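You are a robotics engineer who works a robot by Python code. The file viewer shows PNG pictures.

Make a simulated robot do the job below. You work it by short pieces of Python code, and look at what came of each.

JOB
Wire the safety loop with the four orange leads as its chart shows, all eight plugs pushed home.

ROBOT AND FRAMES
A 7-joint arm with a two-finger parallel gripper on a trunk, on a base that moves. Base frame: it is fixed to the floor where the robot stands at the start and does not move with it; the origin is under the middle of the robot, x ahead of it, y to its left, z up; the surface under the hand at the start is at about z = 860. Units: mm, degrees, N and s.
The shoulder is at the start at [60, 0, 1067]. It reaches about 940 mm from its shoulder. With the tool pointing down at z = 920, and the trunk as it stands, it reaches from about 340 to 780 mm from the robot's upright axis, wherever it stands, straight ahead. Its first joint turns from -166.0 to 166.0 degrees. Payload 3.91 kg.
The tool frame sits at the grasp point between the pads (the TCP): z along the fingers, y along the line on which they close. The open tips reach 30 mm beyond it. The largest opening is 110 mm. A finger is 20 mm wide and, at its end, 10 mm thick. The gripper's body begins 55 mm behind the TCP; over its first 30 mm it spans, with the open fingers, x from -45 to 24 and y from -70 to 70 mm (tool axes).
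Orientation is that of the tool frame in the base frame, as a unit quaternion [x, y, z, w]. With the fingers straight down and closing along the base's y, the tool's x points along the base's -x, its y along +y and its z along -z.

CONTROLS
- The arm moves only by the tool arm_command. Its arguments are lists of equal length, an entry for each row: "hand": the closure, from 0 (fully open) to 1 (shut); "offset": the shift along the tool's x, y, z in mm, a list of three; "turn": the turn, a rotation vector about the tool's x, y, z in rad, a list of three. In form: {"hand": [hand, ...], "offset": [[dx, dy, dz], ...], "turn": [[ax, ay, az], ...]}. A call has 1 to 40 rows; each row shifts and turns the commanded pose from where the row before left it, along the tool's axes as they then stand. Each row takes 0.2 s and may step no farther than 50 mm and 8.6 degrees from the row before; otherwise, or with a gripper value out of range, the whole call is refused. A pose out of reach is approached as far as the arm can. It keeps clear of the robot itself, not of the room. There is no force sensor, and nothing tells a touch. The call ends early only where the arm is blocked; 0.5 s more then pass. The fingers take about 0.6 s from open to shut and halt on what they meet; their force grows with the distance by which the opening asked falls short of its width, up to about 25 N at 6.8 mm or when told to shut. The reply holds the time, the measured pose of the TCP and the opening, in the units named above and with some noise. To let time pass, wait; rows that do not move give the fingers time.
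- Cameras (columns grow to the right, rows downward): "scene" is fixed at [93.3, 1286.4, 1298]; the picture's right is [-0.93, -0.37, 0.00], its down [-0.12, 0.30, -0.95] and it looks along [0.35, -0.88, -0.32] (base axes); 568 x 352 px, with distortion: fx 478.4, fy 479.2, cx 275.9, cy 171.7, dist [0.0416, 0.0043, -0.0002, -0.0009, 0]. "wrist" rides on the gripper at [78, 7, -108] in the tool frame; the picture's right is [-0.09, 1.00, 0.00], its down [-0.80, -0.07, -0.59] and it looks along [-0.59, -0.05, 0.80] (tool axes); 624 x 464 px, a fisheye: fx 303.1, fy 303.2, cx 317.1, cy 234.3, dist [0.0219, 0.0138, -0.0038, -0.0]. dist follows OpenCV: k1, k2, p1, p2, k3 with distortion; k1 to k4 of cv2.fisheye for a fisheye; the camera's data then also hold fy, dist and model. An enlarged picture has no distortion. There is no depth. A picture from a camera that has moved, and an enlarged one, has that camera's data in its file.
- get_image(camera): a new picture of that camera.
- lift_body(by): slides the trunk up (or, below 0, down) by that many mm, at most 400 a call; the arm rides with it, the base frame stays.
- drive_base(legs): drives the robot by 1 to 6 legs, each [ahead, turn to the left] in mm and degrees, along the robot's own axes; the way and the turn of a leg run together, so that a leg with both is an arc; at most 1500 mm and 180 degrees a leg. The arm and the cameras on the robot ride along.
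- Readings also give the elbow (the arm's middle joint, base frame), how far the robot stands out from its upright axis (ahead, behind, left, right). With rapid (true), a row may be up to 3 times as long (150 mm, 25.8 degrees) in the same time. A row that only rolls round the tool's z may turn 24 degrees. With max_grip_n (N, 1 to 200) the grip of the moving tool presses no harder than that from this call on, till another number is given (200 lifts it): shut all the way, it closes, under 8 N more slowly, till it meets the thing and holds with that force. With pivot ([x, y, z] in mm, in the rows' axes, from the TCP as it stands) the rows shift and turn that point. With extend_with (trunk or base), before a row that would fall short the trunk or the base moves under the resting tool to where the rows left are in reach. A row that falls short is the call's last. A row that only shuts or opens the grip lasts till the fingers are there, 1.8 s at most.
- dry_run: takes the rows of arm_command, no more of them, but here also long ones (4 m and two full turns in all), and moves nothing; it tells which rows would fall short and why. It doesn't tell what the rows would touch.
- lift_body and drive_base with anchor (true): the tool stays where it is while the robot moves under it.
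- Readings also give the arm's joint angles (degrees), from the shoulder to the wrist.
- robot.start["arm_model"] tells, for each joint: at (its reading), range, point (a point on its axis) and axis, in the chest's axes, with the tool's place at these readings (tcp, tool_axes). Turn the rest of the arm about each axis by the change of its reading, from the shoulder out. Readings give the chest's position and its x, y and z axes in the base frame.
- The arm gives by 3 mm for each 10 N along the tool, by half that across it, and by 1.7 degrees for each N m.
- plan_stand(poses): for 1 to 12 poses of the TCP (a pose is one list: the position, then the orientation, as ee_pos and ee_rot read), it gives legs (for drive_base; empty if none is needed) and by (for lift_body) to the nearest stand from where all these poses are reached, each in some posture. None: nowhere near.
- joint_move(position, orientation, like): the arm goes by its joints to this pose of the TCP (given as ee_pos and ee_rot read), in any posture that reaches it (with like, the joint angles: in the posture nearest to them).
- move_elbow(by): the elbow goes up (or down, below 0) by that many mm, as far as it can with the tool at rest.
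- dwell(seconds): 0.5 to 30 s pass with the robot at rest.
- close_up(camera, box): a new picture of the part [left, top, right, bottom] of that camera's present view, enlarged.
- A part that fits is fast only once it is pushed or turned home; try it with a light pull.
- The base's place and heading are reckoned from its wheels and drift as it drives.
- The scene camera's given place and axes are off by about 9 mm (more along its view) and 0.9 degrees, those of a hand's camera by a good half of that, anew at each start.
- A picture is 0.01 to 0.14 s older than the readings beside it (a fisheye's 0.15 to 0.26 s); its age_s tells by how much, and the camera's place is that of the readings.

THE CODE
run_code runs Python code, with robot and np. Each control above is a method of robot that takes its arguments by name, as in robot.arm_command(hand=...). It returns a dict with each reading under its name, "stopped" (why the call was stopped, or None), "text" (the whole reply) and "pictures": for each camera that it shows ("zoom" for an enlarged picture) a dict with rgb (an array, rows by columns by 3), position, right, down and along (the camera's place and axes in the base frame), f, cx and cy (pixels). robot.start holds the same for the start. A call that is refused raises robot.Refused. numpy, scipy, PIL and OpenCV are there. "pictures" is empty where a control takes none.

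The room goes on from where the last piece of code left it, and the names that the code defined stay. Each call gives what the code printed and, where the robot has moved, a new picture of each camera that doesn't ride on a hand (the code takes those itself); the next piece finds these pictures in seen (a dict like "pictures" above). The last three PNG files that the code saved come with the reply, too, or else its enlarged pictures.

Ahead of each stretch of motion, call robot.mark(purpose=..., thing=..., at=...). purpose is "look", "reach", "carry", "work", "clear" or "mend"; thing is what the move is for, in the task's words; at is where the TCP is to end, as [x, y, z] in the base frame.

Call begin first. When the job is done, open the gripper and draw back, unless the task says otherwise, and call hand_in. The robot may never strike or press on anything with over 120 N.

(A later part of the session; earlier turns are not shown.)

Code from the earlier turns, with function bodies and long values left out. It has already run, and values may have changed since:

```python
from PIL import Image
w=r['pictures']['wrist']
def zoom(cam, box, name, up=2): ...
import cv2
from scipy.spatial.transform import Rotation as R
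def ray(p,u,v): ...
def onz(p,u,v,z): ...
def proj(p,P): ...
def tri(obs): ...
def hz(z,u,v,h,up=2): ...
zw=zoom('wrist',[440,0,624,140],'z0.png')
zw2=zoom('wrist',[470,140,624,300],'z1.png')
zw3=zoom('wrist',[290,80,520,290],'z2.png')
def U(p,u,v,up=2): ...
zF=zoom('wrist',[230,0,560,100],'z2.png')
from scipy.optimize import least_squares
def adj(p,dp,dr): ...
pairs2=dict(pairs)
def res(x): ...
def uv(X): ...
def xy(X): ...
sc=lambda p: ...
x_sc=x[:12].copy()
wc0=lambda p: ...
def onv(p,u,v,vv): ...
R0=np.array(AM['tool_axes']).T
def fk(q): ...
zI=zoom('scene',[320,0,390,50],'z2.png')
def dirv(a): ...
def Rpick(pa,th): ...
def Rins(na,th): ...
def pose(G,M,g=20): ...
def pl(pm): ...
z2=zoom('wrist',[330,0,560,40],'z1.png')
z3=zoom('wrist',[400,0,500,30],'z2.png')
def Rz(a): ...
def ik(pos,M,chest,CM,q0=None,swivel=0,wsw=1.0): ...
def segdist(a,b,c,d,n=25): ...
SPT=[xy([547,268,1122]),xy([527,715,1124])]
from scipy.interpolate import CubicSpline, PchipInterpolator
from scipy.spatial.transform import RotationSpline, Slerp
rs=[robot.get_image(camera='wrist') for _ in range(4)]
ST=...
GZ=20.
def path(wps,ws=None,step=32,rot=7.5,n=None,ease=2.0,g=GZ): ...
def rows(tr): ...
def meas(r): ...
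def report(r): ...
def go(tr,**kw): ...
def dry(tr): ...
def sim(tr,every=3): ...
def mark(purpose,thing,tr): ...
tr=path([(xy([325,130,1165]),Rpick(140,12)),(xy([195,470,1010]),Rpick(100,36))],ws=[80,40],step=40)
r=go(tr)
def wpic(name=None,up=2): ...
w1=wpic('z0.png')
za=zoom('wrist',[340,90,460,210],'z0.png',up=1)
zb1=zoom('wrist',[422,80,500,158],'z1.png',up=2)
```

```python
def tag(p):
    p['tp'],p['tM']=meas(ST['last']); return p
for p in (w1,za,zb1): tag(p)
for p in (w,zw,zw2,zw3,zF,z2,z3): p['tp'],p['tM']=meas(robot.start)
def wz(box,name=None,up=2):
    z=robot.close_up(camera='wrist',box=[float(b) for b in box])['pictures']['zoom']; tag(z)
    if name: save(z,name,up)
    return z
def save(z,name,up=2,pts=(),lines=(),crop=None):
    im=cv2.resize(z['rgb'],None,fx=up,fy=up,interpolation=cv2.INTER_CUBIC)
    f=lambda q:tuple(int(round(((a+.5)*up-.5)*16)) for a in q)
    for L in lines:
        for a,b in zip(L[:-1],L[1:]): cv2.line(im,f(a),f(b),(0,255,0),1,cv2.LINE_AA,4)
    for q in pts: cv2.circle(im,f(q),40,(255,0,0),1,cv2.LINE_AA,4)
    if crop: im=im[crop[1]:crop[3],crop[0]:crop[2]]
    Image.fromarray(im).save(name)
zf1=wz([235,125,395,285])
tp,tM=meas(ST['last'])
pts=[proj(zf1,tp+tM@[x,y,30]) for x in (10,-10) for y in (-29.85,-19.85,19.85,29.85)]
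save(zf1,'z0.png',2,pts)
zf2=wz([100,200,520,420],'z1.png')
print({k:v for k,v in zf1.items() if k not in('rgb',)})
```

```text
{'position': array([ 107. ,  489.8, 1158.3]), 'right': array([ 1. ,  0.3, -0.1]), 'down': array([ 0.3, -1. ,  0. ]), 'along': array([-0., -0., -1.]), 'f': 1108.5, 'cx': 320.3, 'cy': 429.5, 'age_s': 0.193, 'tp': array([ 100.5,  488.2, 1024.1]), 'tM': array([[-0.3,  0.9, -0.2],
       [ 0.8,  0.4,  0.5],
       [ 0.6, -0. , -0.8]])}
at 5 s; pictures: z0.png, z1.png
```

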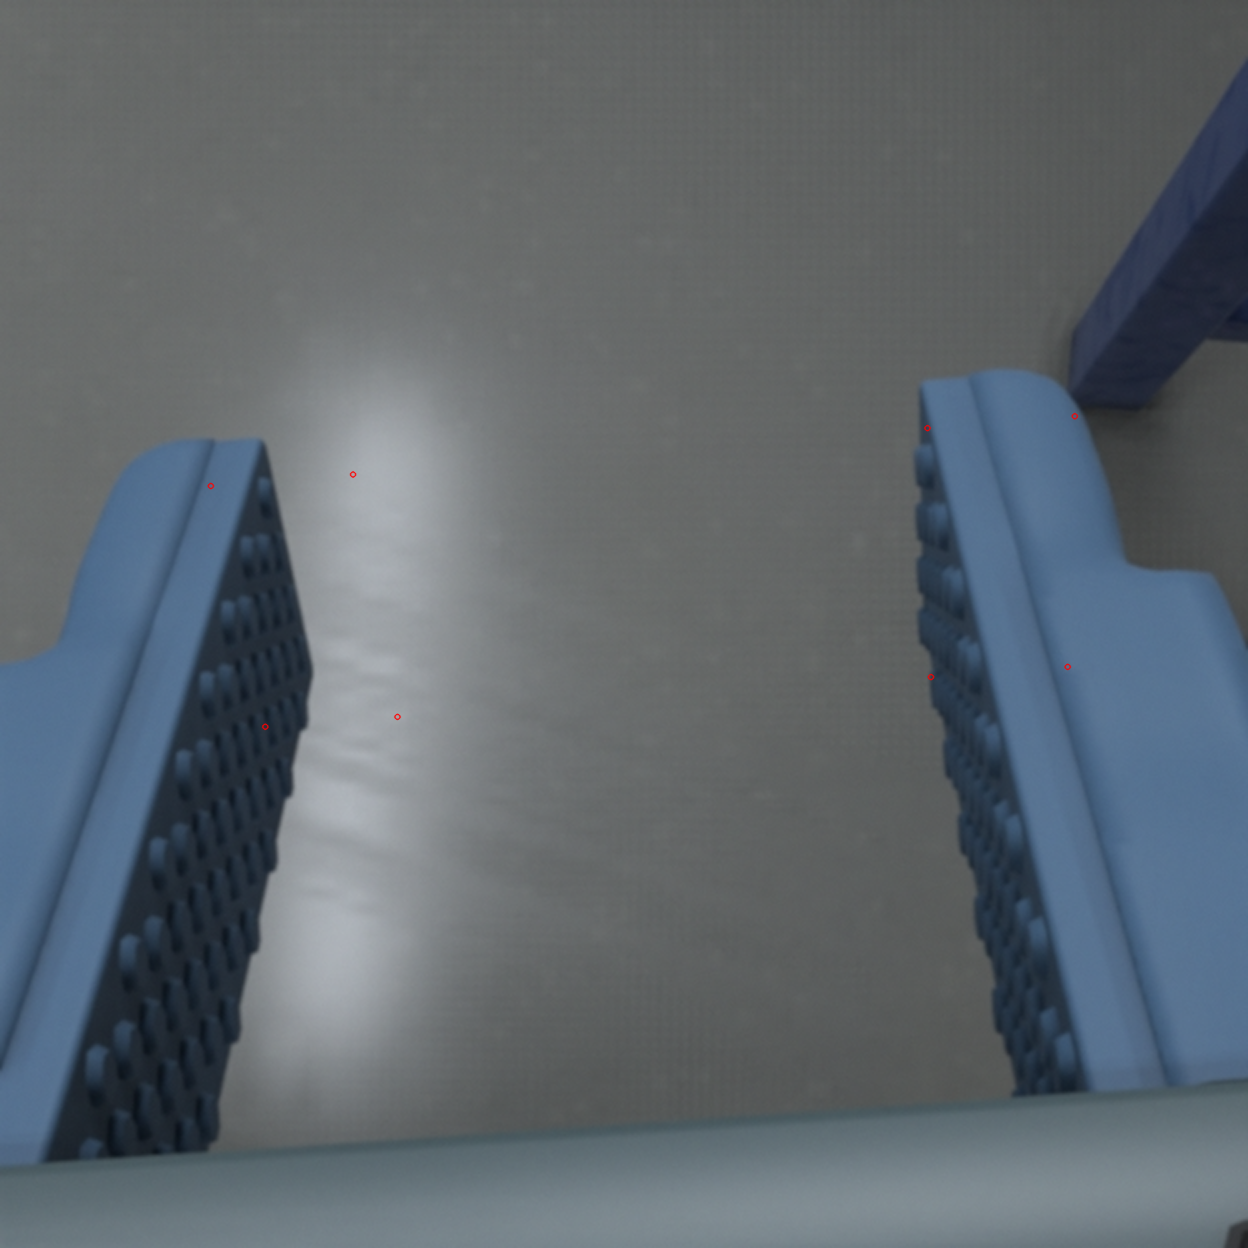

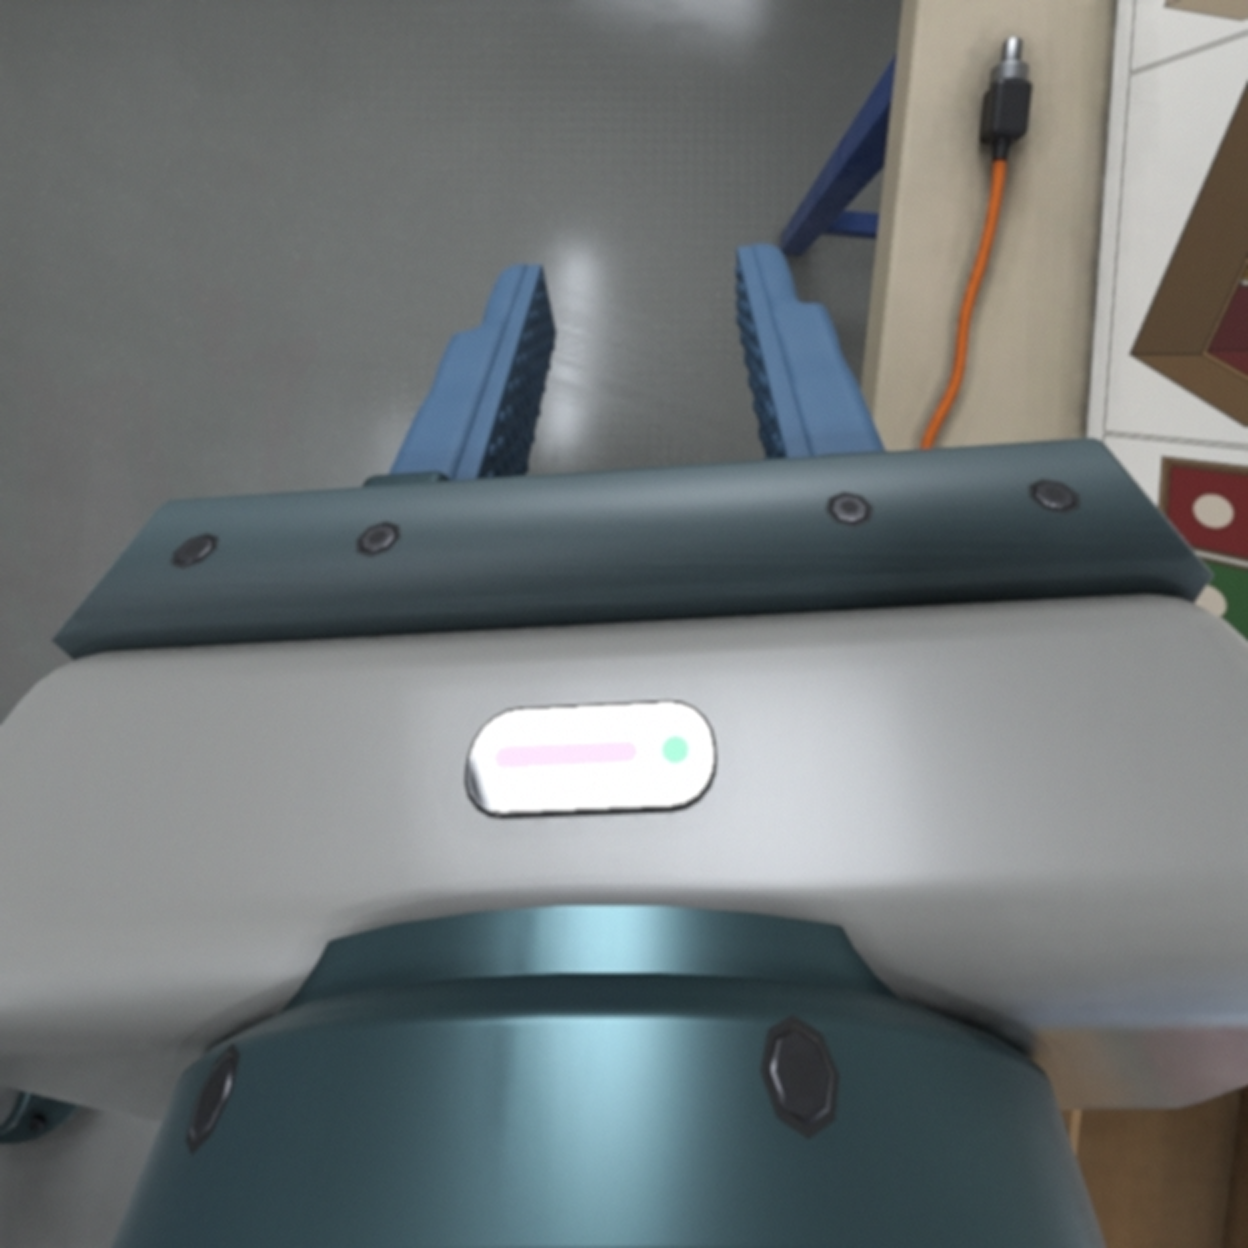

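```python
CAL=dict(w=np.zeros(6),s=np.zeros(6))
def cal(p,cw=None,cs=None):
    if 'tM' in p:
        c=CAL['w'] if cw is None else cw; return adj(p,p['tM']@c[:3],p['tM']@c[3:])
    c=CAL['s'] if cs is None else cs; return adj(p,c[:3],c[3:])
def T2W(p,X): return p['tp']+p['tM']@np.array(X,float)
def linres(p,A,B,u,v):
    o,d=ray(p,u,v); n=np.cross(A-o,B-o); n/=np.linalg.norm(n); return (n@d)*p['f']
def fing(cw,e):
    dl,hw,sx,sz,y1,y2=e; r=[]
    for (p,u,v),X in [(U(zf1,263,440),[hw,-(39.7+dl)/2,30]),(U(zf1,313,672),[-hw,-(39.7+dl)/2,30]),(U(zf1,920,381),[hw,(39.7+dl)/2,30]),
                      (U(zw3,582,604),[hw,(110.1+dl)/2,30]),(U(zw3,563,745),[-hw,(110.1+dl)/2,30]),
                      (U(zf2,195,550),[sx,-y2,sz]),(U(zf2,379,538),[sx,-y1,sz]),(U(zf2,850,508),[sx,y1,sz]),(U(zf2,1054,495),[sx,y2,sz])]:
        r+=list((proj(cal(p,cw),T2W(p,X))-[u,v])/1.0)
    for (p,u,v),y in [(U(zf1,47,1160),-(39.7+dl)/2),(U(zf1,1087,1090),(39.7+dl)/2),(U(zw3,855,1010),(110.1+dl)/2)]:
        r.append(linres(cal(p,cw),T2W(p,[hw,y,30]),T2W(p,[hw,y,-30]),u,v)/2)
    r+=[(hw-10)/.3,(dl-1)/3,(sx-24)/2]
    return np.array(r)
s=least_squares(lambda x:np.r_[fing(x[:6],x[6:]),x[:3]/4,x[3:6]/np.radians(.5)],np.r_[np.zeros(6),1,10,24,-60,25,45])
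print(s.cost,s.x[:3],np.degrees(s.x[3:6]).round(2).tolist(),s.x[6:]); print(s.fun)
zf3=wz([235,125,395,285]); print(np.abs(zf3['rgb'].astype(int)-zf1['rgb']).mean())
r=robot.dry_run(hand=[1-40/110],offset=[[0,0,0]],turn=[[0,0,0]]); print(r.keys())
zs=zoom('scene',[425,135,505,205],'z0.png')
```

```text
44.26588173698382 [ 1.3  4.6 -8.8] [-0.2, -0.37, 1.08] [  8.1   9.8  23.4 -68.1  26.7  48.7]
[-0.4  0.5  0.8 -2.2 -1.  -3.1 -0.   4.3  1.6  3.8  0.8  2.4 -0.6  1.5 -0.7 -1.2  0.3 -2.5 -0.4  0.8 -1.1 -0.8  2.4 -0.3  0.3  1.1 -2.2 -0.4 -0.7
  2.2]
6.338824169953978
dict_keys(['stopped', 'text', 'every row is in reach', 'pictures'])
at 5 s; pictures: scene, z0.png
```

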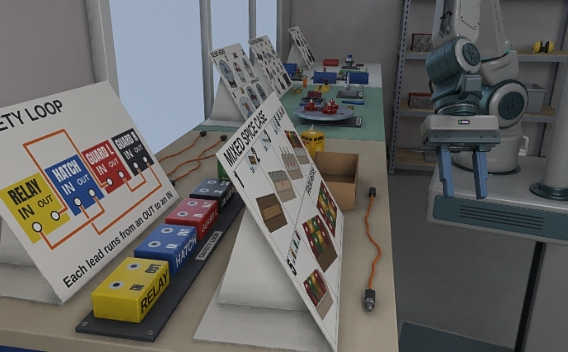

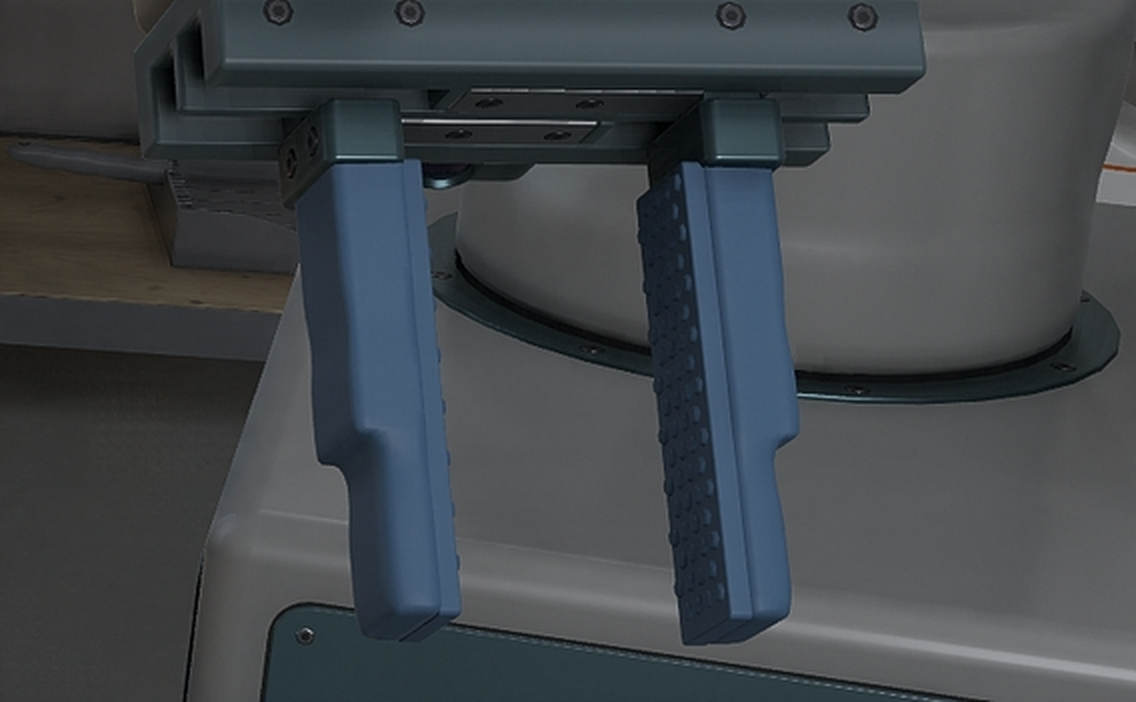

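```python
CAL['s']=x_sc[:6].copy()
tp,tM=meas(ST['last'])
def onplane(p,u,v,P0,n):
    o,d=ray(p,u,v); return o+d*((P0-o)@n)/(d@n)
def intool(p,u,v,axis,val,tp=tp,tM=tM):
    X=onplane(p,u,v,tp+tM[:,axis]*val,tM[:,axis]); return tM.T@(X-tp)
for q in [(459,612),(725,618),(788,608),(420,161),(683,163),(402,161),(705,165)]:
    print(q,intool(*U(cal(zs),*q),0,10))
for q in [(278,11),(409,12),(731,16),(863,17),(222,70),(925,75)]:
    print(q,intool(*U(cal(zs),*q),0,24))
print('wrist nominal')
for q in [(263,440),(920,381),(47,1160),(1087,1090)]:
    print(q,intool(*U(zf1,*q),0,10))
for q in [(195,550),(379,538),(850,508),(1054,495),(167,502),(1098,439)]:
    print(q,intool(*U(zf2,*q),0,24))
for q in [(582,604),(855,1010)]:
    print(q,intool(*U(zw3,*q),0,10,*meas(robot.start)))
```

```text
(459, 612) [10.  17.9 31. ]
(725, 618) [ 10.  -24.   31.3]
(788, 608) [ 10.  -34.1  29.5]
(420, 161) [ 10.   18.  -44.4]
(683, 163) [ 10.  -24.7 -44.7]
(402, 161) [ 10.   20.9 -44.3]
(705, 165) [ 10.  -28.2 -44.4]
(278, 11) [ 24.   43.8 -64.8]
(409, 12) [ 24.   22.8 -64.9]
(731, 16) [ 24.  -28.9 -65. ]
(863, 17) [ 24.  -50.  -65.2]
(222, 70) [ 24.   53.5 -54.5]
(925, 75) [ 24.  -58.9 -55.4]
wrist nominal
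(263, 440) [ 10.  -27.1  36.7]
(920, 381) [10.  20.1 37.6]
(47, 1160) [ 10.  -26.5 -37.1]
(1087, 1090) [ 10.   20.1 -36.9]
(195, 550) [ 24.  -50.2 -60.8]
(379, 538) [ 24.  -28.9 -60.7]
(850, 508) [ 24.   22.7 -60.4]
(1054, 495) [ 24.   44.  -60.3]
(167, 502) [ 24.  -58.5 -52.7]
(1098, 439) [ 24.   52.7 -52.2]
(582, 604) [10.  56.3 42.6]
(855, 1010) [ 10.   56.  -33.3]
at 5 s; pictures: none, as the robot has not moved
```

```python
r=robot.dwell(seconds=0.5); report(r)
zf4=wz([235,125,395,285])
Image.fromarray(np.hstack([zf1['rgb'],zf3['rgb'],zf4['rgb']])).save('z0.png')
save(zf4,'z1.png')
print(zf1['position'],zf4['position'])
```

```text
t 5.6 stop None G(uv) [ 194.8  469.4 1007.8] err(uv) [-0.2 -0.5 -2.2] rot err [-0.27, -0.04, 0.15] w 39.7 q [-37.2, 18.4, 45.9, 124.9, 27.5, 12.9, 120.9] chest [   0.9   -0.9 1067.6] elbow [ 180.2   76.  1418.9]
[ 107.   489.8 1158.3] [ 107.1  489.8 1158.3]
at 6 s; pictures: scene, z0.png, z1.png
```

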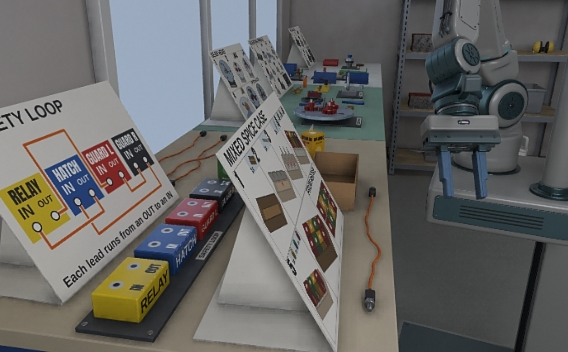

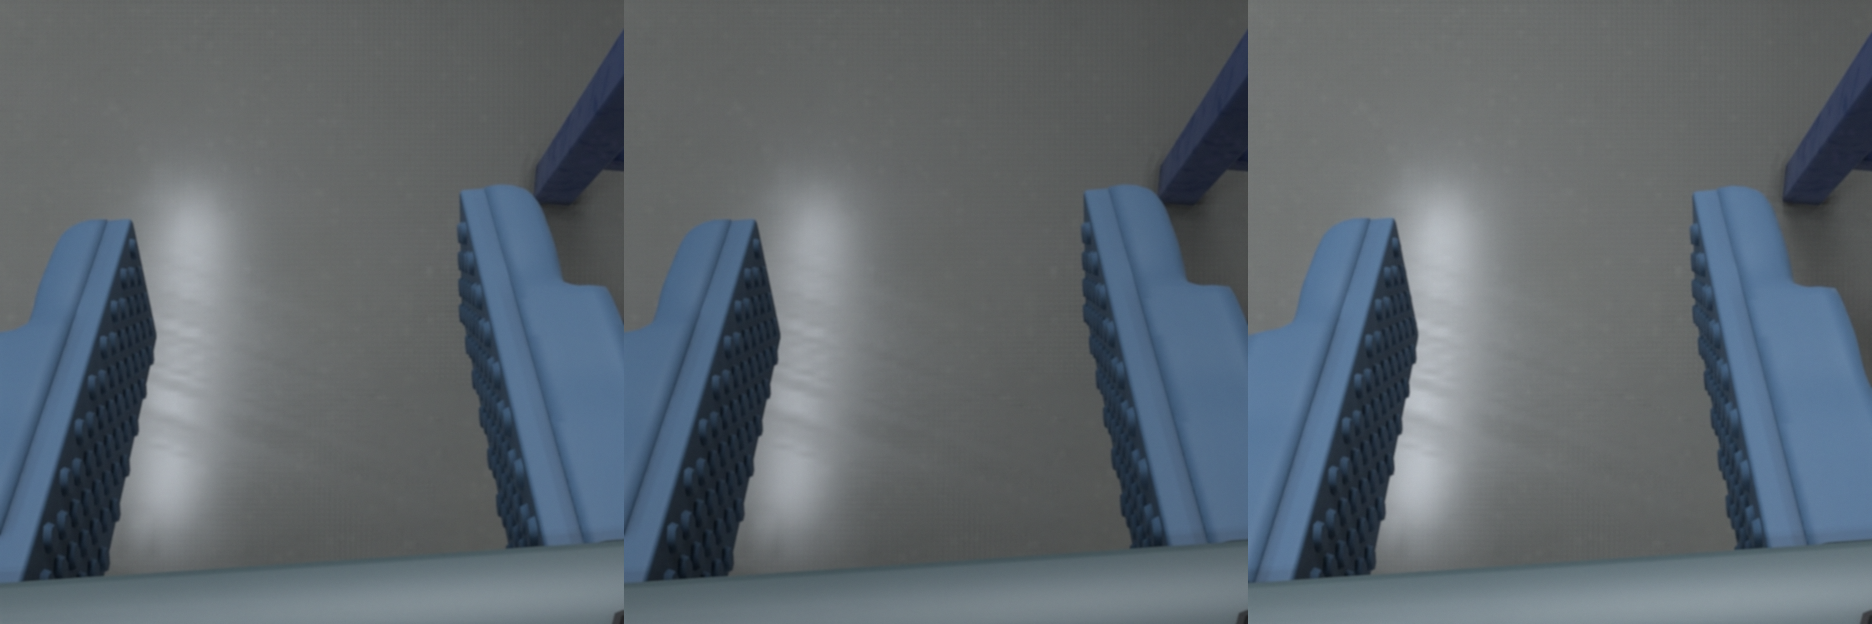

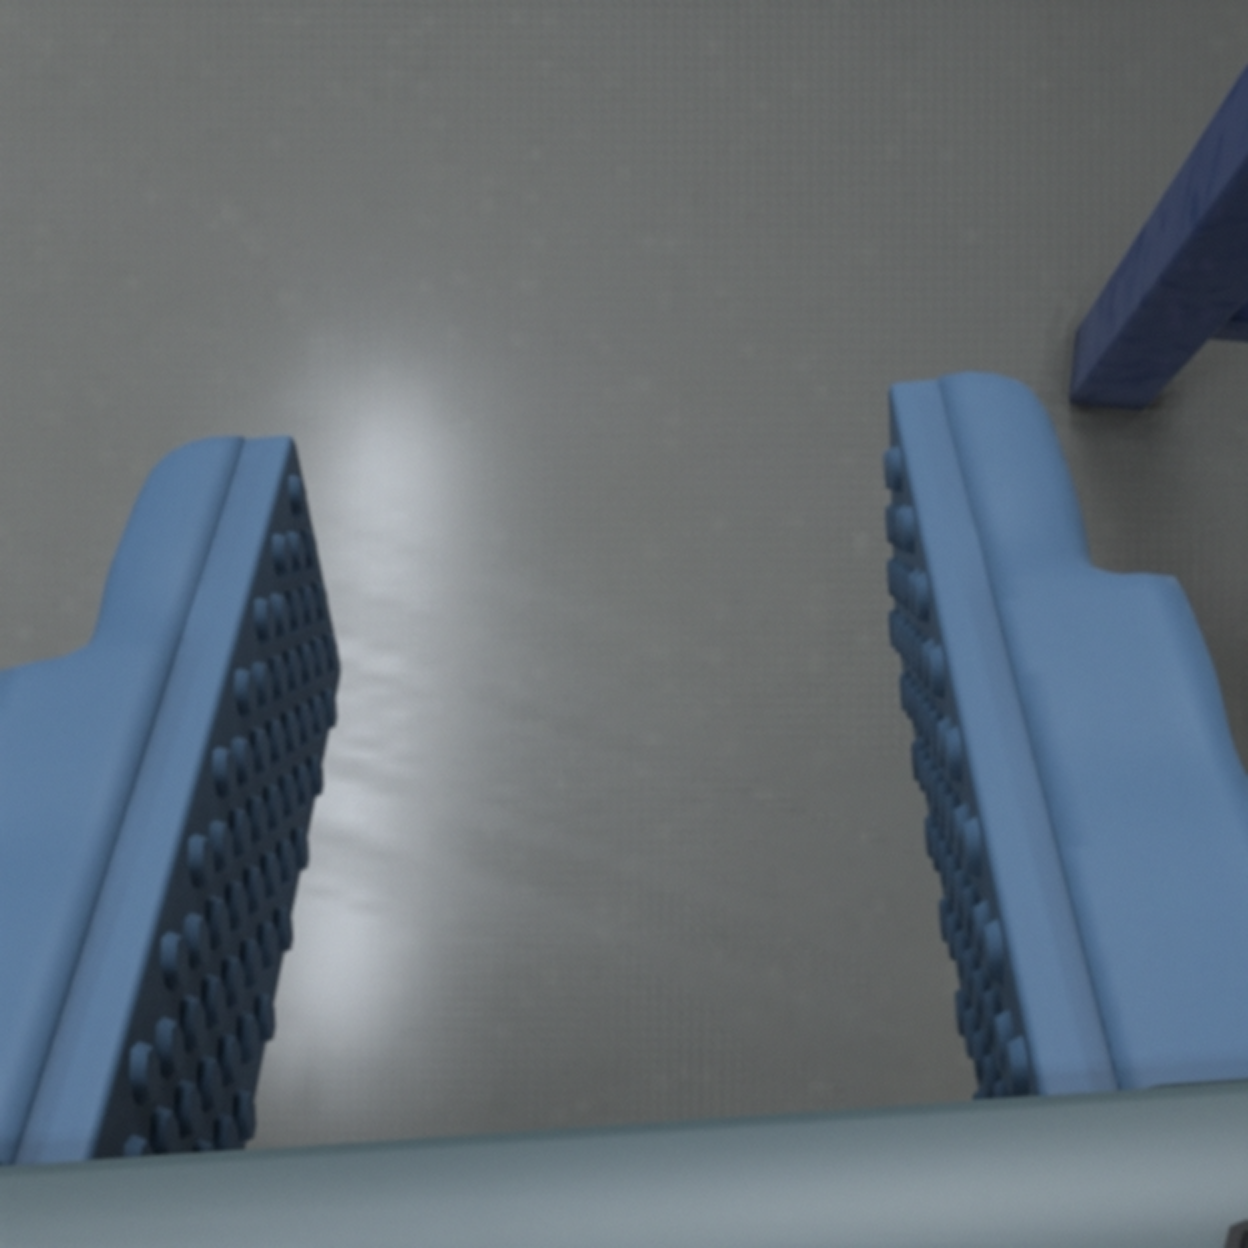

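```python
zb2=wz([422,80,500,158]); 
zC2=zoom('scene',[340,275,400,325],'z0.png')
FP=[(U(zf4,291,437),lambda e:[e[1],-(39.7+e[0])/2,30]),(U(zf4,340,668),lambda e:[-e[1],-(39.7+e[0])/2,30]),(U(zf4,891,384),lambda e:[e[1],(39.7+e[0])/2,30]),
    (U(zw3,582,604),lambda e:[e[1],(110.1+e[0])/2,30]),(U(zw3,563,745),lambda e:[-e[1],(110.1+e[0])/2,30]),
    (U(zf2,195,550),lambda e:[e[2],-e[5],e[3]]),(U(zf2,379,538),lambda e:[e[2],-e[4],e[3]]),(U(zf2,850,508),lambda e:[e[2],e[4],e[3]]),(U(zf2,1054,495),lambda e:[e[2],e[5],e[3]])]
def fing(cw,e):
    r=[]
    for (p,u,v),X in FP: r+=list((proj(cal(p,cw),T2W(p,X(e)))-[u,v])/1.0)
    for (p,u,v),y in [(U(zf4,90,1160),-(39.7+e[0])/2),(U(zf4,1040,1095),(39.7+e[0])/2),(U(zw3,855,1010),(110.1+e[0])/2)]:
        r.append(linres(cal(p,cw),T2W(p,[e[1],y,30]),T2W(p,[e[1],y,-30]),u,v)/2)
    r+=[(e[1]-10)/.3,(e[0]-1.5)/1,(e[2]-24)/1.5,(e[3]+65)/1.5,(e[4]-25.9)/.5,(e[5]-46.9)/.7]
    return np.array(r)
s=least_squares(lambda x:np.r_[fing(x[:6],x[6:]),x[:3]/4,x[3:6]/np.radians(.5)],np.r_[np.zeros(6),1,10,24,-60,25,45])
print(s.cost,s.x[:3],np.degrees(s.x[3:6]).round(2).tolist(),s.x[6:]); print(s.fun)
save(zb2,'z1.png')
```

```text
44.95774520580571 [-2.4  4.3 -1.7] [-0.14, -0.43, 1.19] [  2.1   9.3  22.1 -63.3  25.6  46.6]
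[-0.1  0.4  0.7 -1.6 -0.  -3.5 -0.9  4.2  0.9  3.7  0.8  2.5 -0.9  1.6 -0.8 -1.2  0.4 -2.6 -0.6  1.1 -1.8 -2.3  0.6 -1.3  1.2 -0.6 -0.4 -0.6  1.1
 -0.4 -0.3 -0.9  2.4]
at 6 s; pictures: z0.png, z1.png
```

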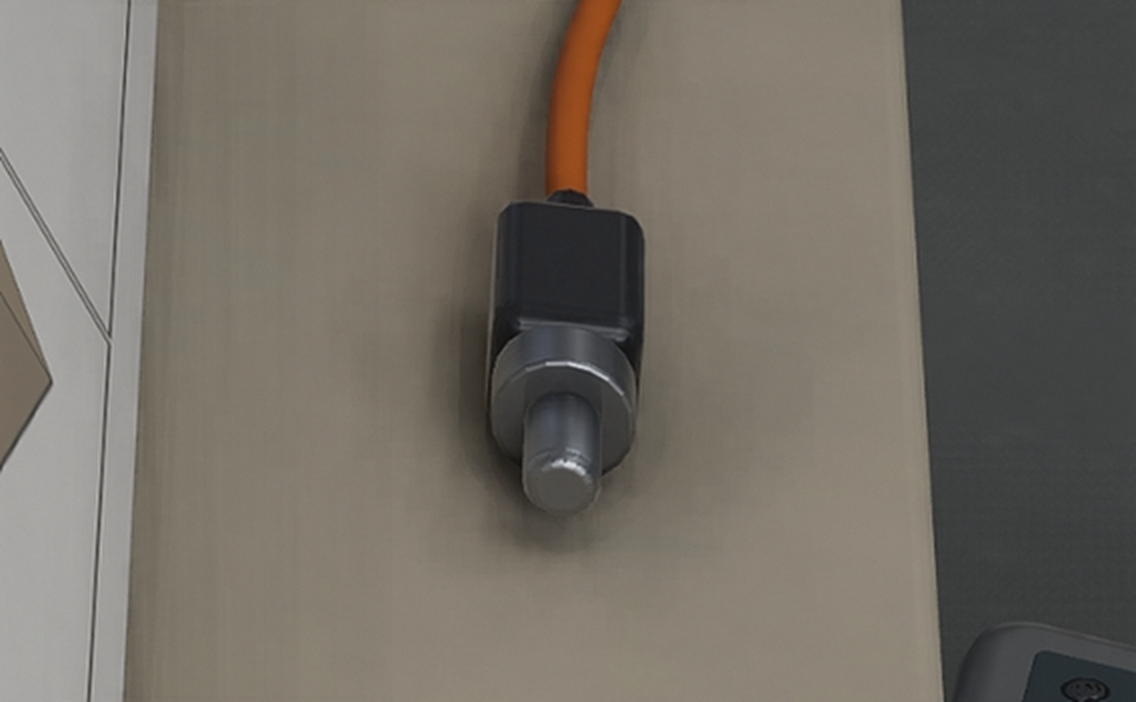

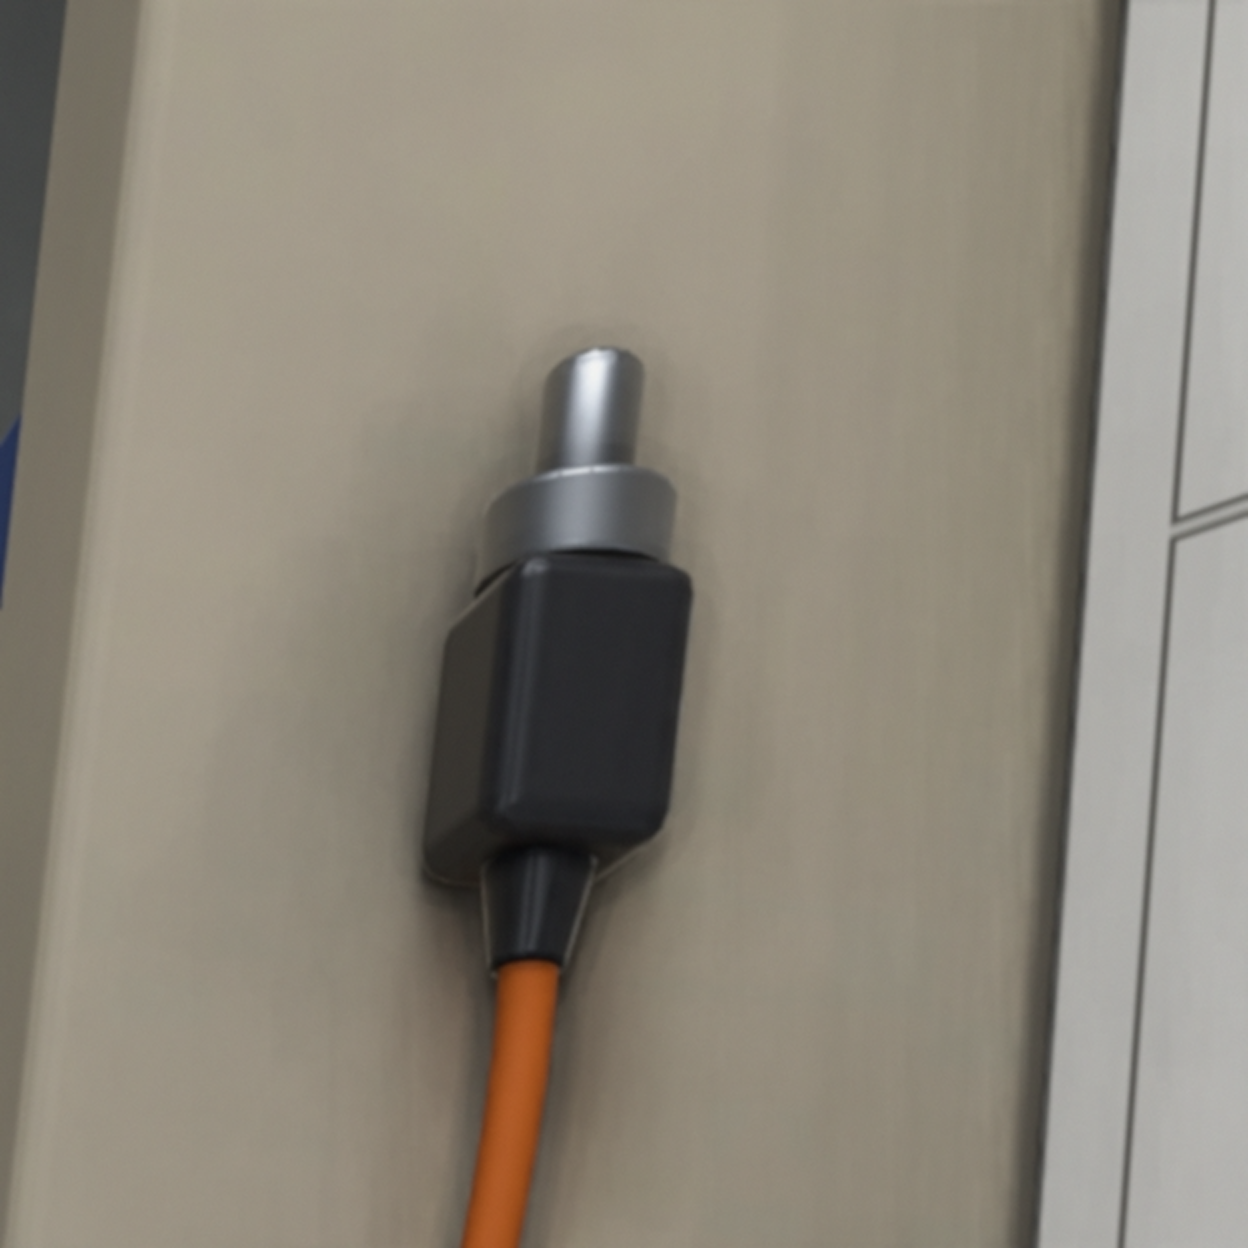

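```python
def axes(p): return np.c_[p['right'],p['down'],p['along']]
f1=robot.get_image(camera='wrist')['pictures']['wrist']
MC=R.from_matrix([meas(robot.start)[1].T@axes(w), meas(ST['last'])[1].T@axes(f1), w1['tM'].T@axes(w1)])
print(np.degrees(MC.as_rotvec()).round(2).tolist()); 
print(meas(robot.start)[1].T@(w['position']-meas(robot.start)[0]), meas(ST['last'])[1].T@(f1['position']-meas(ST['last'])[0]), w1['tM'].T@(w1['position']-w1['tp']))
MC=MC.mean().as_matrix(); print(MC.round(4).tolist())
zc2=wz([490,10,624,260],'z0.png')
zc2b=wz([500,90,624,330],'z1.png')
zsc=zoom('scene',[280,170,345,320],'z2.png')
```

```text
[[-27.6, -30.29, 91.29], [-27.43, -30.19, 91.48], [-27.43, -30.2, 91.53]]
[  79.9    6.5 -108.7] [  77.7    6.5 -109.5] [  77.6    6.6 -109.5]
[[-0.0876, -0.8013, -0.5919], [0.9962, -0.069, -0.054], [0.0024, -0.5943, 0.8042]]
at 6 s; pictures: z0.png, z1.png, z2.png
```

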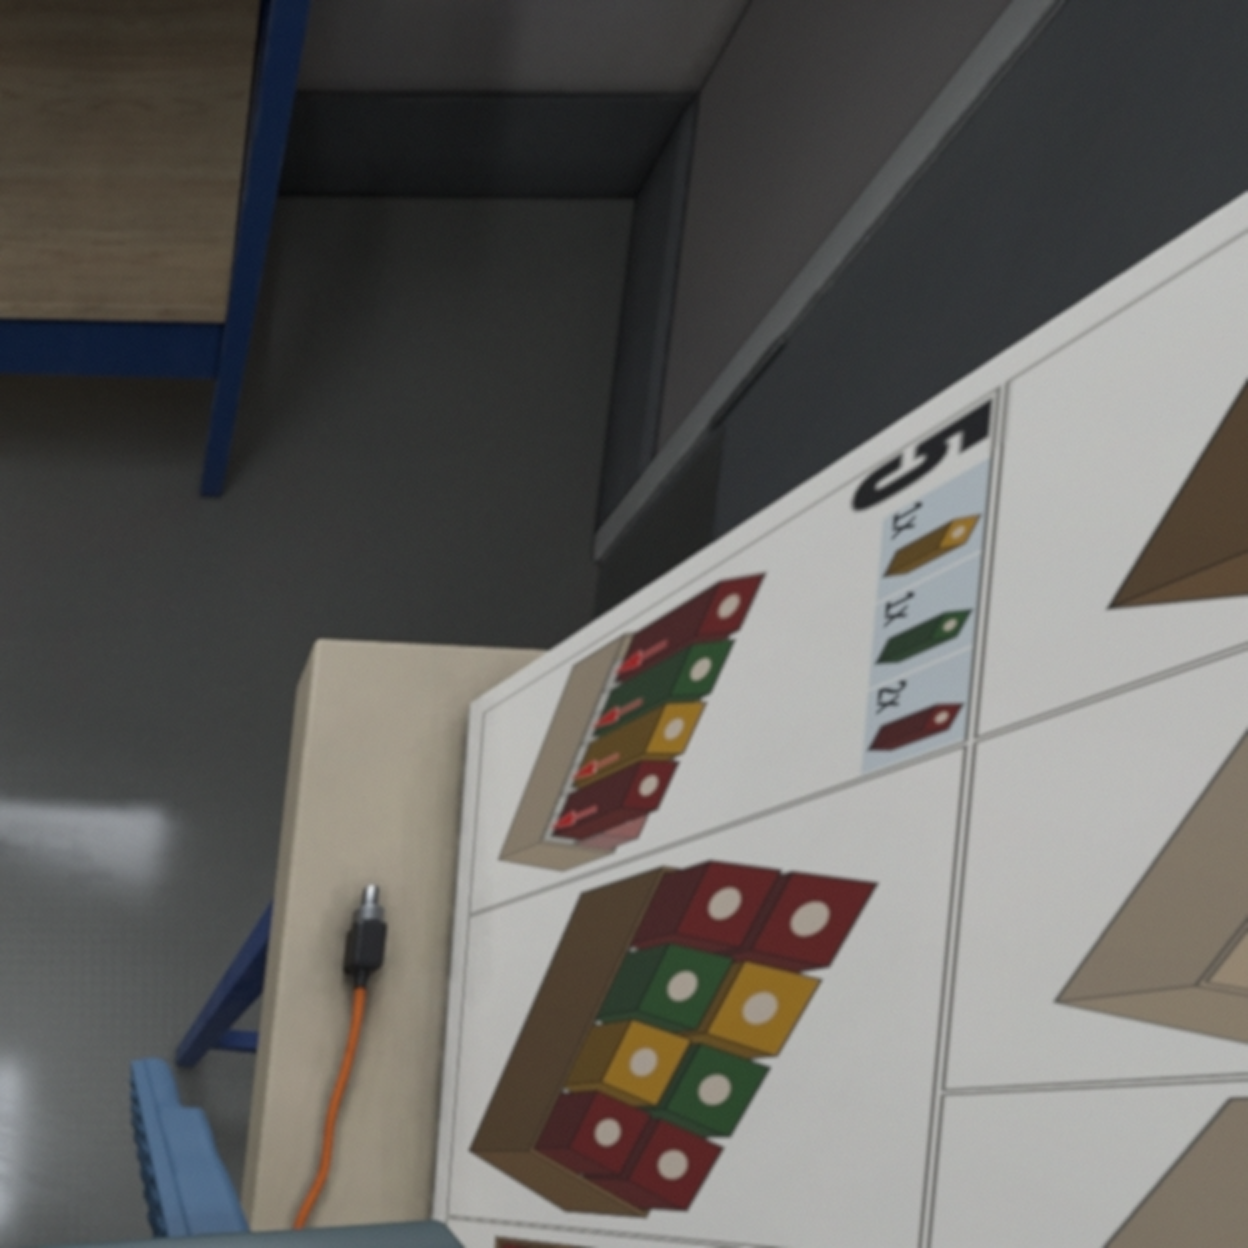

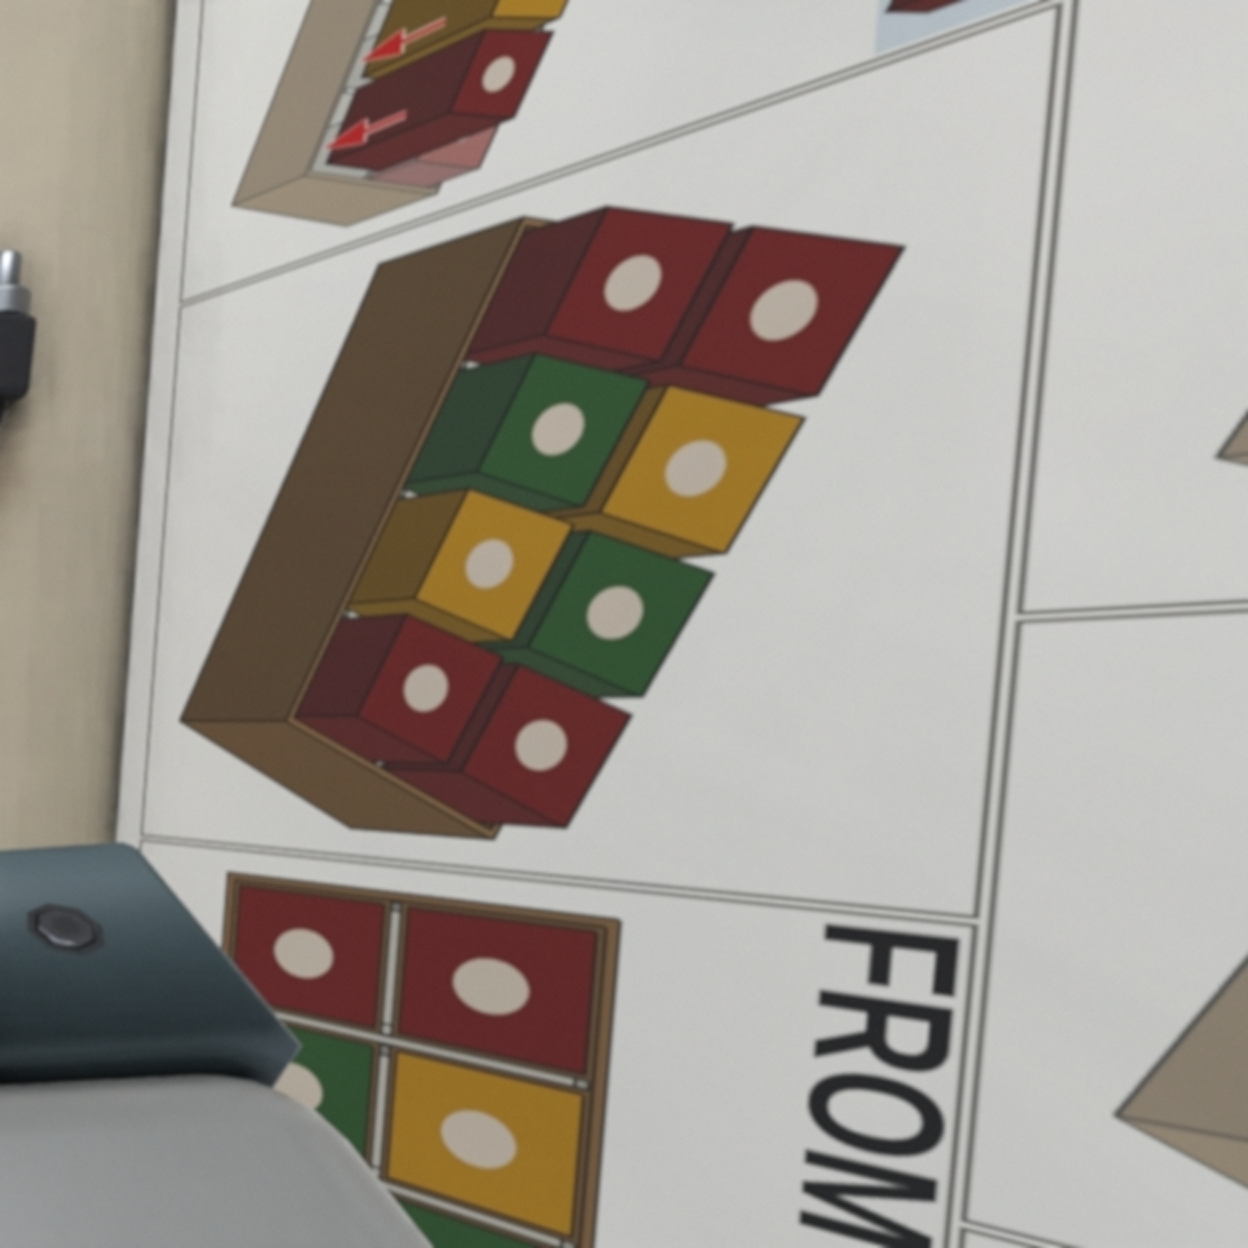

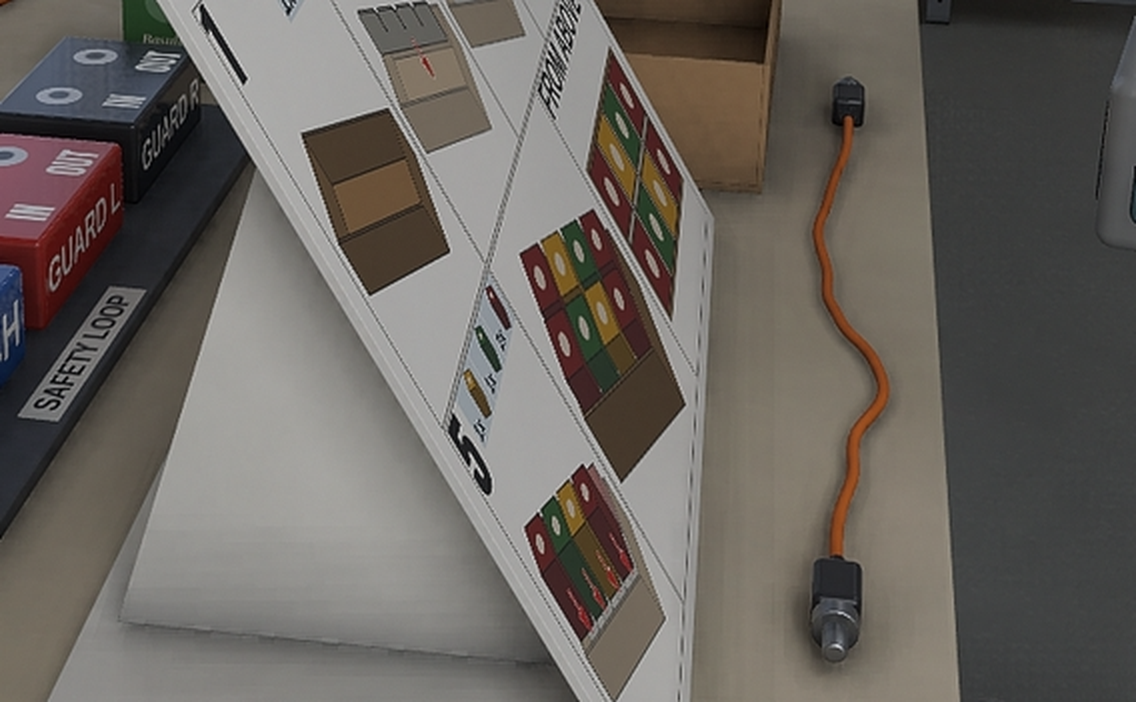

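```python
MC=R0.T@axes(w); MC=R.from_matrix(MC).as_matrix(); MOUNT=np.array([78.4,7,-108.])
def fromcam(p):
    M=R.from_matrix(axes(p)@MC.T).as_matrix(); return np.array(p['position'])-M@MOUNT,M
def now():
    p=robot.get_image(camera='wrist')['pictures']['wrist']; p['tp'],p['tM']=fromcam(p); ST['pic']=p; return p['tp'],p['tM']
def tag(p):
    now(); p['tp'],p['tM']=ST['pic']['tp'],ST['pic']['tM']
    if np.linalg.norm(p['position']-ST['pic']['position'])>0.3: print('moved between pictures')
    return p
for p in (w,zw,zw2,zw3,zF,z2,z3): p['tp'],p['tM']=fromcam(w)
for p in (w1,za,zb1,zf1,zf2,zf3): p['tp'],p['tM']=fromcam(w1)
for p in (f1,zf4,zb2,zc2,zc2b): p['tp'],p['tM']=fromcam(f1)
print(fromcam(w)[0],fromcam(f1)[0],ST['p'],meas(ST['last'])[0],np.degrees(R.from_matrix(fromcam(f1)[1]@ST['M'].T).as_rotvec()).round(2).tolist())
def blob(p,u,v,up=2,rad=30):
    """centroid of the patch of like colour at (u,v) (in shown pixels)"""
    x,y=int(u/up),int(v/up); im=cv2.GaussianBlur(p['rgb'].astype(np.float32),(0,0),0.6)
    x0,y0=max(x-rad,0),max(y-rad,0); sub=im[y0:y+rad+1,x0:x+rad+1]
    d=np.linalg.norm(sub-im[y,x],axis=2)
    n,lab=cv2.connectedComponents((d<45).astype(np.uint8),connectivity=4); m=lab==lab[y-y0,x-x0]
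    ys,xs=np.nonzero(m); c=(xs.mean()+x0,ys.mean()+y0)
    if np.hypot(c[0]-u/up,c[1]-v/up)>3: print('blob far',u,v,c,m.sum()); return U(p,u,v,up)
    return (p,c[0],c[1])
OBS={}; ZP={}
def ob(name,o,sig=0.7): OBS.setdefault(name,[]).append((o,sig))
for k,v in pairs2.items():
    for o in v: ob(k,o,1.5)
ZP.update(chartcorner=(3,2),fplug=(9.5,1.5),edgegreen=(0,1))
dots={'d1':((729,606),(541,543)),'d2':((701,668),(556,525)),'d3':((674,728),(571,508)),'d4':((648,785),(585,493)),
'e1':((725,903),(566,347)),'e2':((682,986),(585,331)),'e3':((643,1062),(603,314)),'e4':((607,1132),(619,298)),
'f1':((810,918),(540,279)),'f2':((760,1008),(560,265)),'f3':((714,1089),(579,252)),'f4':((672,1164),(597,239))}
for k,(a,b) in dots.items(): ob(k,blob(zc2,*a),.5); ob(k,U(zsc,*b),.8)
for k,(a,b) in {'g1':((304,953),(653,266)),'g2':((491,986),(612,195)),'g3':((478,1139),(617,164))}.items(): ob(k,blob(zc2b,*a),.7); ob(k,U(zsc,*b),.8)
ob('g1',blob(zw,1080,696),1); del OBS['g1'][-1]
ob('j1',U(zC2,109,339),1.5); ob('j1',U(zb2,1172,530),1)
ob('pintip',U(zC2,561,486),1); ob('pintip',U(zb2,594,365),3); ZP['pintip']=(9.3,1)
ob('bx1',U(zc2,1109,607),1); ob('bx1',U(zsc,369,294),1)
ob('bx2',U(zc2,1056,1000),1); ob('bx2',U(zsc,428,153),1)
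# hand points seen by the scene camera
SH=[(U(zs,278,11),f1,lambda e:[e[2],e[5],e[3]]),(U(zs,409,12),f1,lambda e:[e[2],e[4],e[3]]),(U(zs,731,16),f1,lambda e:[e[2],-e[4],e[3]]),(U(zs,863,17),f1,lambda e:[e[2],-e[5],e[3]]),
    (U(zs,460,612),f1,lambda e:[e[1],(40.5+e[0])/2,30]),(U(zs,725,619),f1,lambda e:[e[1],-(40.5+e[0])/2,30]),
    (U(zI,574,549),w,lambda e:[-e[1],-(110.1+e[0])/2,30])]
def fing(cw,e):
    r=[]
    for (p,u,v),X in FP: r+=list((proj(cal(p,cw),T2W(p,X(e)))-[u,v])/1.5)
    for (p,u,v),y in [(U(zf4,90,1160),-(39.7+e[0])/2),(U(zf4,1040,1095),(39.7+e[0])/2),(U(zw3,855,1010),(110.1+e[0])/2)]:
        r.append(linres(cal(p,cw),T2W(p,[e[1],y,30]),T2W(p,[e[1],y,-30]),u,v)/2)
    r+=[(e[1]-10)/.5,(e[0]-1.5)/1,(e[2]-24)/1.5]
    return np.array(r)
BA=dict(x=np.r_[np.zeros(6),x_sc[:6],1.5,10,24,-65,26,47,860],P={})
def bundle(show=True):
    names=[k for k in OBS if len(OBS[k])>1 or k in ZP]; n0=len(BA['x'])
    def res(x):
        cw,cs,e,zt=x[:6],x[6:12],x[12:18],x[18]; cache={}
        def C(p):
            if id(p) not in cache: cache[id(p)]=cal(p,cw,cs)
            return cache[id(p)]
        r=[cw[:3]/4,cw[3:]/np.radians(.5),cs[:3]/8,cs[3:]/np.radians(.8),fing(cw,e),[(zt-860)/5]]
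        for (p,u,v),pw,X in SH: r.append((proj(C(p),T2W(pw,X(e)))-[u,v])/1.5)
        for i,k in enumerate(names):
            X=x[n0+3*i:n0+3*i+3]
            for (p,u,v),sg in OBS[k]: r.append((proj(C(p),X)-[u,v])/sg)
            if k in ZP: r.append([(X[2]-zt-ZP[k][0])/ZP[k][1]])
        return np.concatenate(r)
    init=[tri([(cal(p),u,v) for (p,u,v),_ in OBS[k]])[0] if len(OBS[k])>1 else onz(cal(OBS[k][0][0][0]),*OBS[k][0][0][1:],860+ZP[k][0]) for k in names]
    s=least_squares(res,np.r_[BA['x'],np.concatenate(init)],loss='soft_l1',f_scale=2,x_scale='jac'); x=s.x
    BA['x']=x[:n0]; CAL['w']=x[:6]; CAL['s']=x[6:12]
    sd=np.sqrt(np.diag(np.linalg.inv(s.jac.T@s.jac)))
    print('cost',s.cost,len(s.fun),'w',x[:3],np.degrees(x[3:6]).round(2).tolist(),'sd',sd[:3],np.degrees(sd[3:6]).round(2).tolist(),'\ns',x[6:9],np.degrees(x[9:12]).round(2).tolist(),'e',x[12:18],'table',x[18],sd[18])
    for i,k in enumerate(names):
        X=x[n0+3*i:n0+3*i+3]; BA['P'][k]=X
        if show: print(k,uv(X),[np.round(proj(cal(p),X)-[u,v],1).tolist() for (p,u,v),_ in OBS[k]])
    return s
s=bundle(); print(s.fun[12:57])
```

```text
[ 450.2 -156.8 1215.5] [ 100.5  486.7 1024.9] [ 100.8  488.7 1026.2] [ 100.7  488.2 1024. ] [-0.23, 0.03, 0.17]
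cost 37.54059782117929 179 w [-3.7  2.7 -3.4] [-0.04, 0.03, 0.4] sd [0.5 0.3 0.8] [0.09, 0.14, 0.14] 
s [  6.2 -22.1 -11.8] [0.27, 0.75, 1.29] e [  1.6   9.4  22.9 -64.   25.1  45.7] table 860.2163783574363 1.232923212992611
GRout [684.8 258.6 907.4] [[0.1, 0.1], [0.0, 0.1]]
GRin [684.7 309.9 907.7] [[-0.1, -0.1], [-0.0, -0.1]]
Hout [684.7 505.8 907.8] [[-0.1, -0.1], [-0.1, -0.2]]
Hin [684.9 558.2 907.6] [[-0.4, -0.3], [-0.2, -0.7]]
fplug [328.8 148.8 870.5] [[0.2, 0.7], [-0.1, 0.1]]
cGRo [821.5 297.2 962.8] [[0.3, 0.4], [0.1, 0.3]]
cGRi [822.5 338.7 962.8] [[-0.2, -0.2], [-0.0, -0.2]]
chartcorner [763.2 261.2 863.9] [[-0.2, 0.1], [-0.1, -0.2]]
boxcorner [369.  244.1 925.6] [[1.2, 0.2], [0.3, 0.7]]
edgegreen [ 290.1 -346.3  860.4] [[0.4, 1.1], [-0.1, 0.2]]
boxfar [368.   23.6 925.5] [[-0.2, -0.0], [-0.0, -0.1]]
yeltop [498.9 -64.7 950.4] [[0.5, 0.2], [0.1, 0.2]]
d1 [413.9 682.6 941.8] [[-0.2, -0.1], [-0.3, -0.3]]
d2 [411.7 664.5 936.4] [[-0.0, -0.0], [-0.1, -0.0]]
d3 [409.5 646.3 931.2] [[-0.0, -0.0], [-0.0, -0.0]]
d4 [407.4 628.2 925.8] [[-0.1, -0.0], [-0.2, -0.2]]
e1 [421.1 573.2 945.4] [[-0.3, -0.2], [-0.8, -0.8]]
e2 [417.8 545.8 937.4] [[-0.3, -0.1], [-0.7, -0.7]]
e3 [414.2 518.  929.9] [[-0.1, -0.0], [-0.1, -0.1]]
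e4 [410.6 490.5 922.4] [[0.2, 0.1], [0.6, 0.6]]
f1 [431.4 560.7 962.1] [[-0.1, -0.1], [-0.3, -0.4]]
f2 [428.  533.1 954.3] [[-0.0, -0.0], [-0.1, -0.1]]
f3 [424.5 505.6 946.5] [[0.0, 0.0], [0.0, 0.0]]
f4 [420.8 478.1 939. ] [[0.1, 0.1], [0.3, 0.4]]
g1 [404.  424.6 905.1] [[-0.1, -0.0], [-0.2, -0.2]]
g2 [421.3 425.2 934. ] [[-0.2, -0.1], [-0.4, -0.6]]
g3 [423.3 391.2 933.2] [[-0.3, -0.2], [-0.9, -1.4]]
j1 [376.7 599.3 871.7] [[0.6, 0.4], [0.2, 0.1]]
pintip [329.4 611.3 868.8] [[0.2, -0.0], [1.4, -0.1]]
bx1 [470.9 638.1 987.3] [[1.5, 0.7], [1.6, 4.1]]
bx2 [473.4 529.5 985.5] [[1.1, 0.6], [1.3, 5.3]]
[ 1.1  0.2  0.5 -0.  -0.5  0.4 -0.7 -0.1 -0.   0.5 -0.3  0.1 -0.7  0.1 -0.2 -0.1  0.2 -0.2 -0.4  0.4  0.9 -1.2  0.1 -0.7  0.   0.2 -0.1  0.2  0.2
 -0.4  0.2 -0.6  0.4 -0.6  0.4  2.1 -0.7  0.  -0.   0.1  0.1  0.   0.1 -0.1 -0.1]
at 6 s; pictures: none, as the robot has not moved
```

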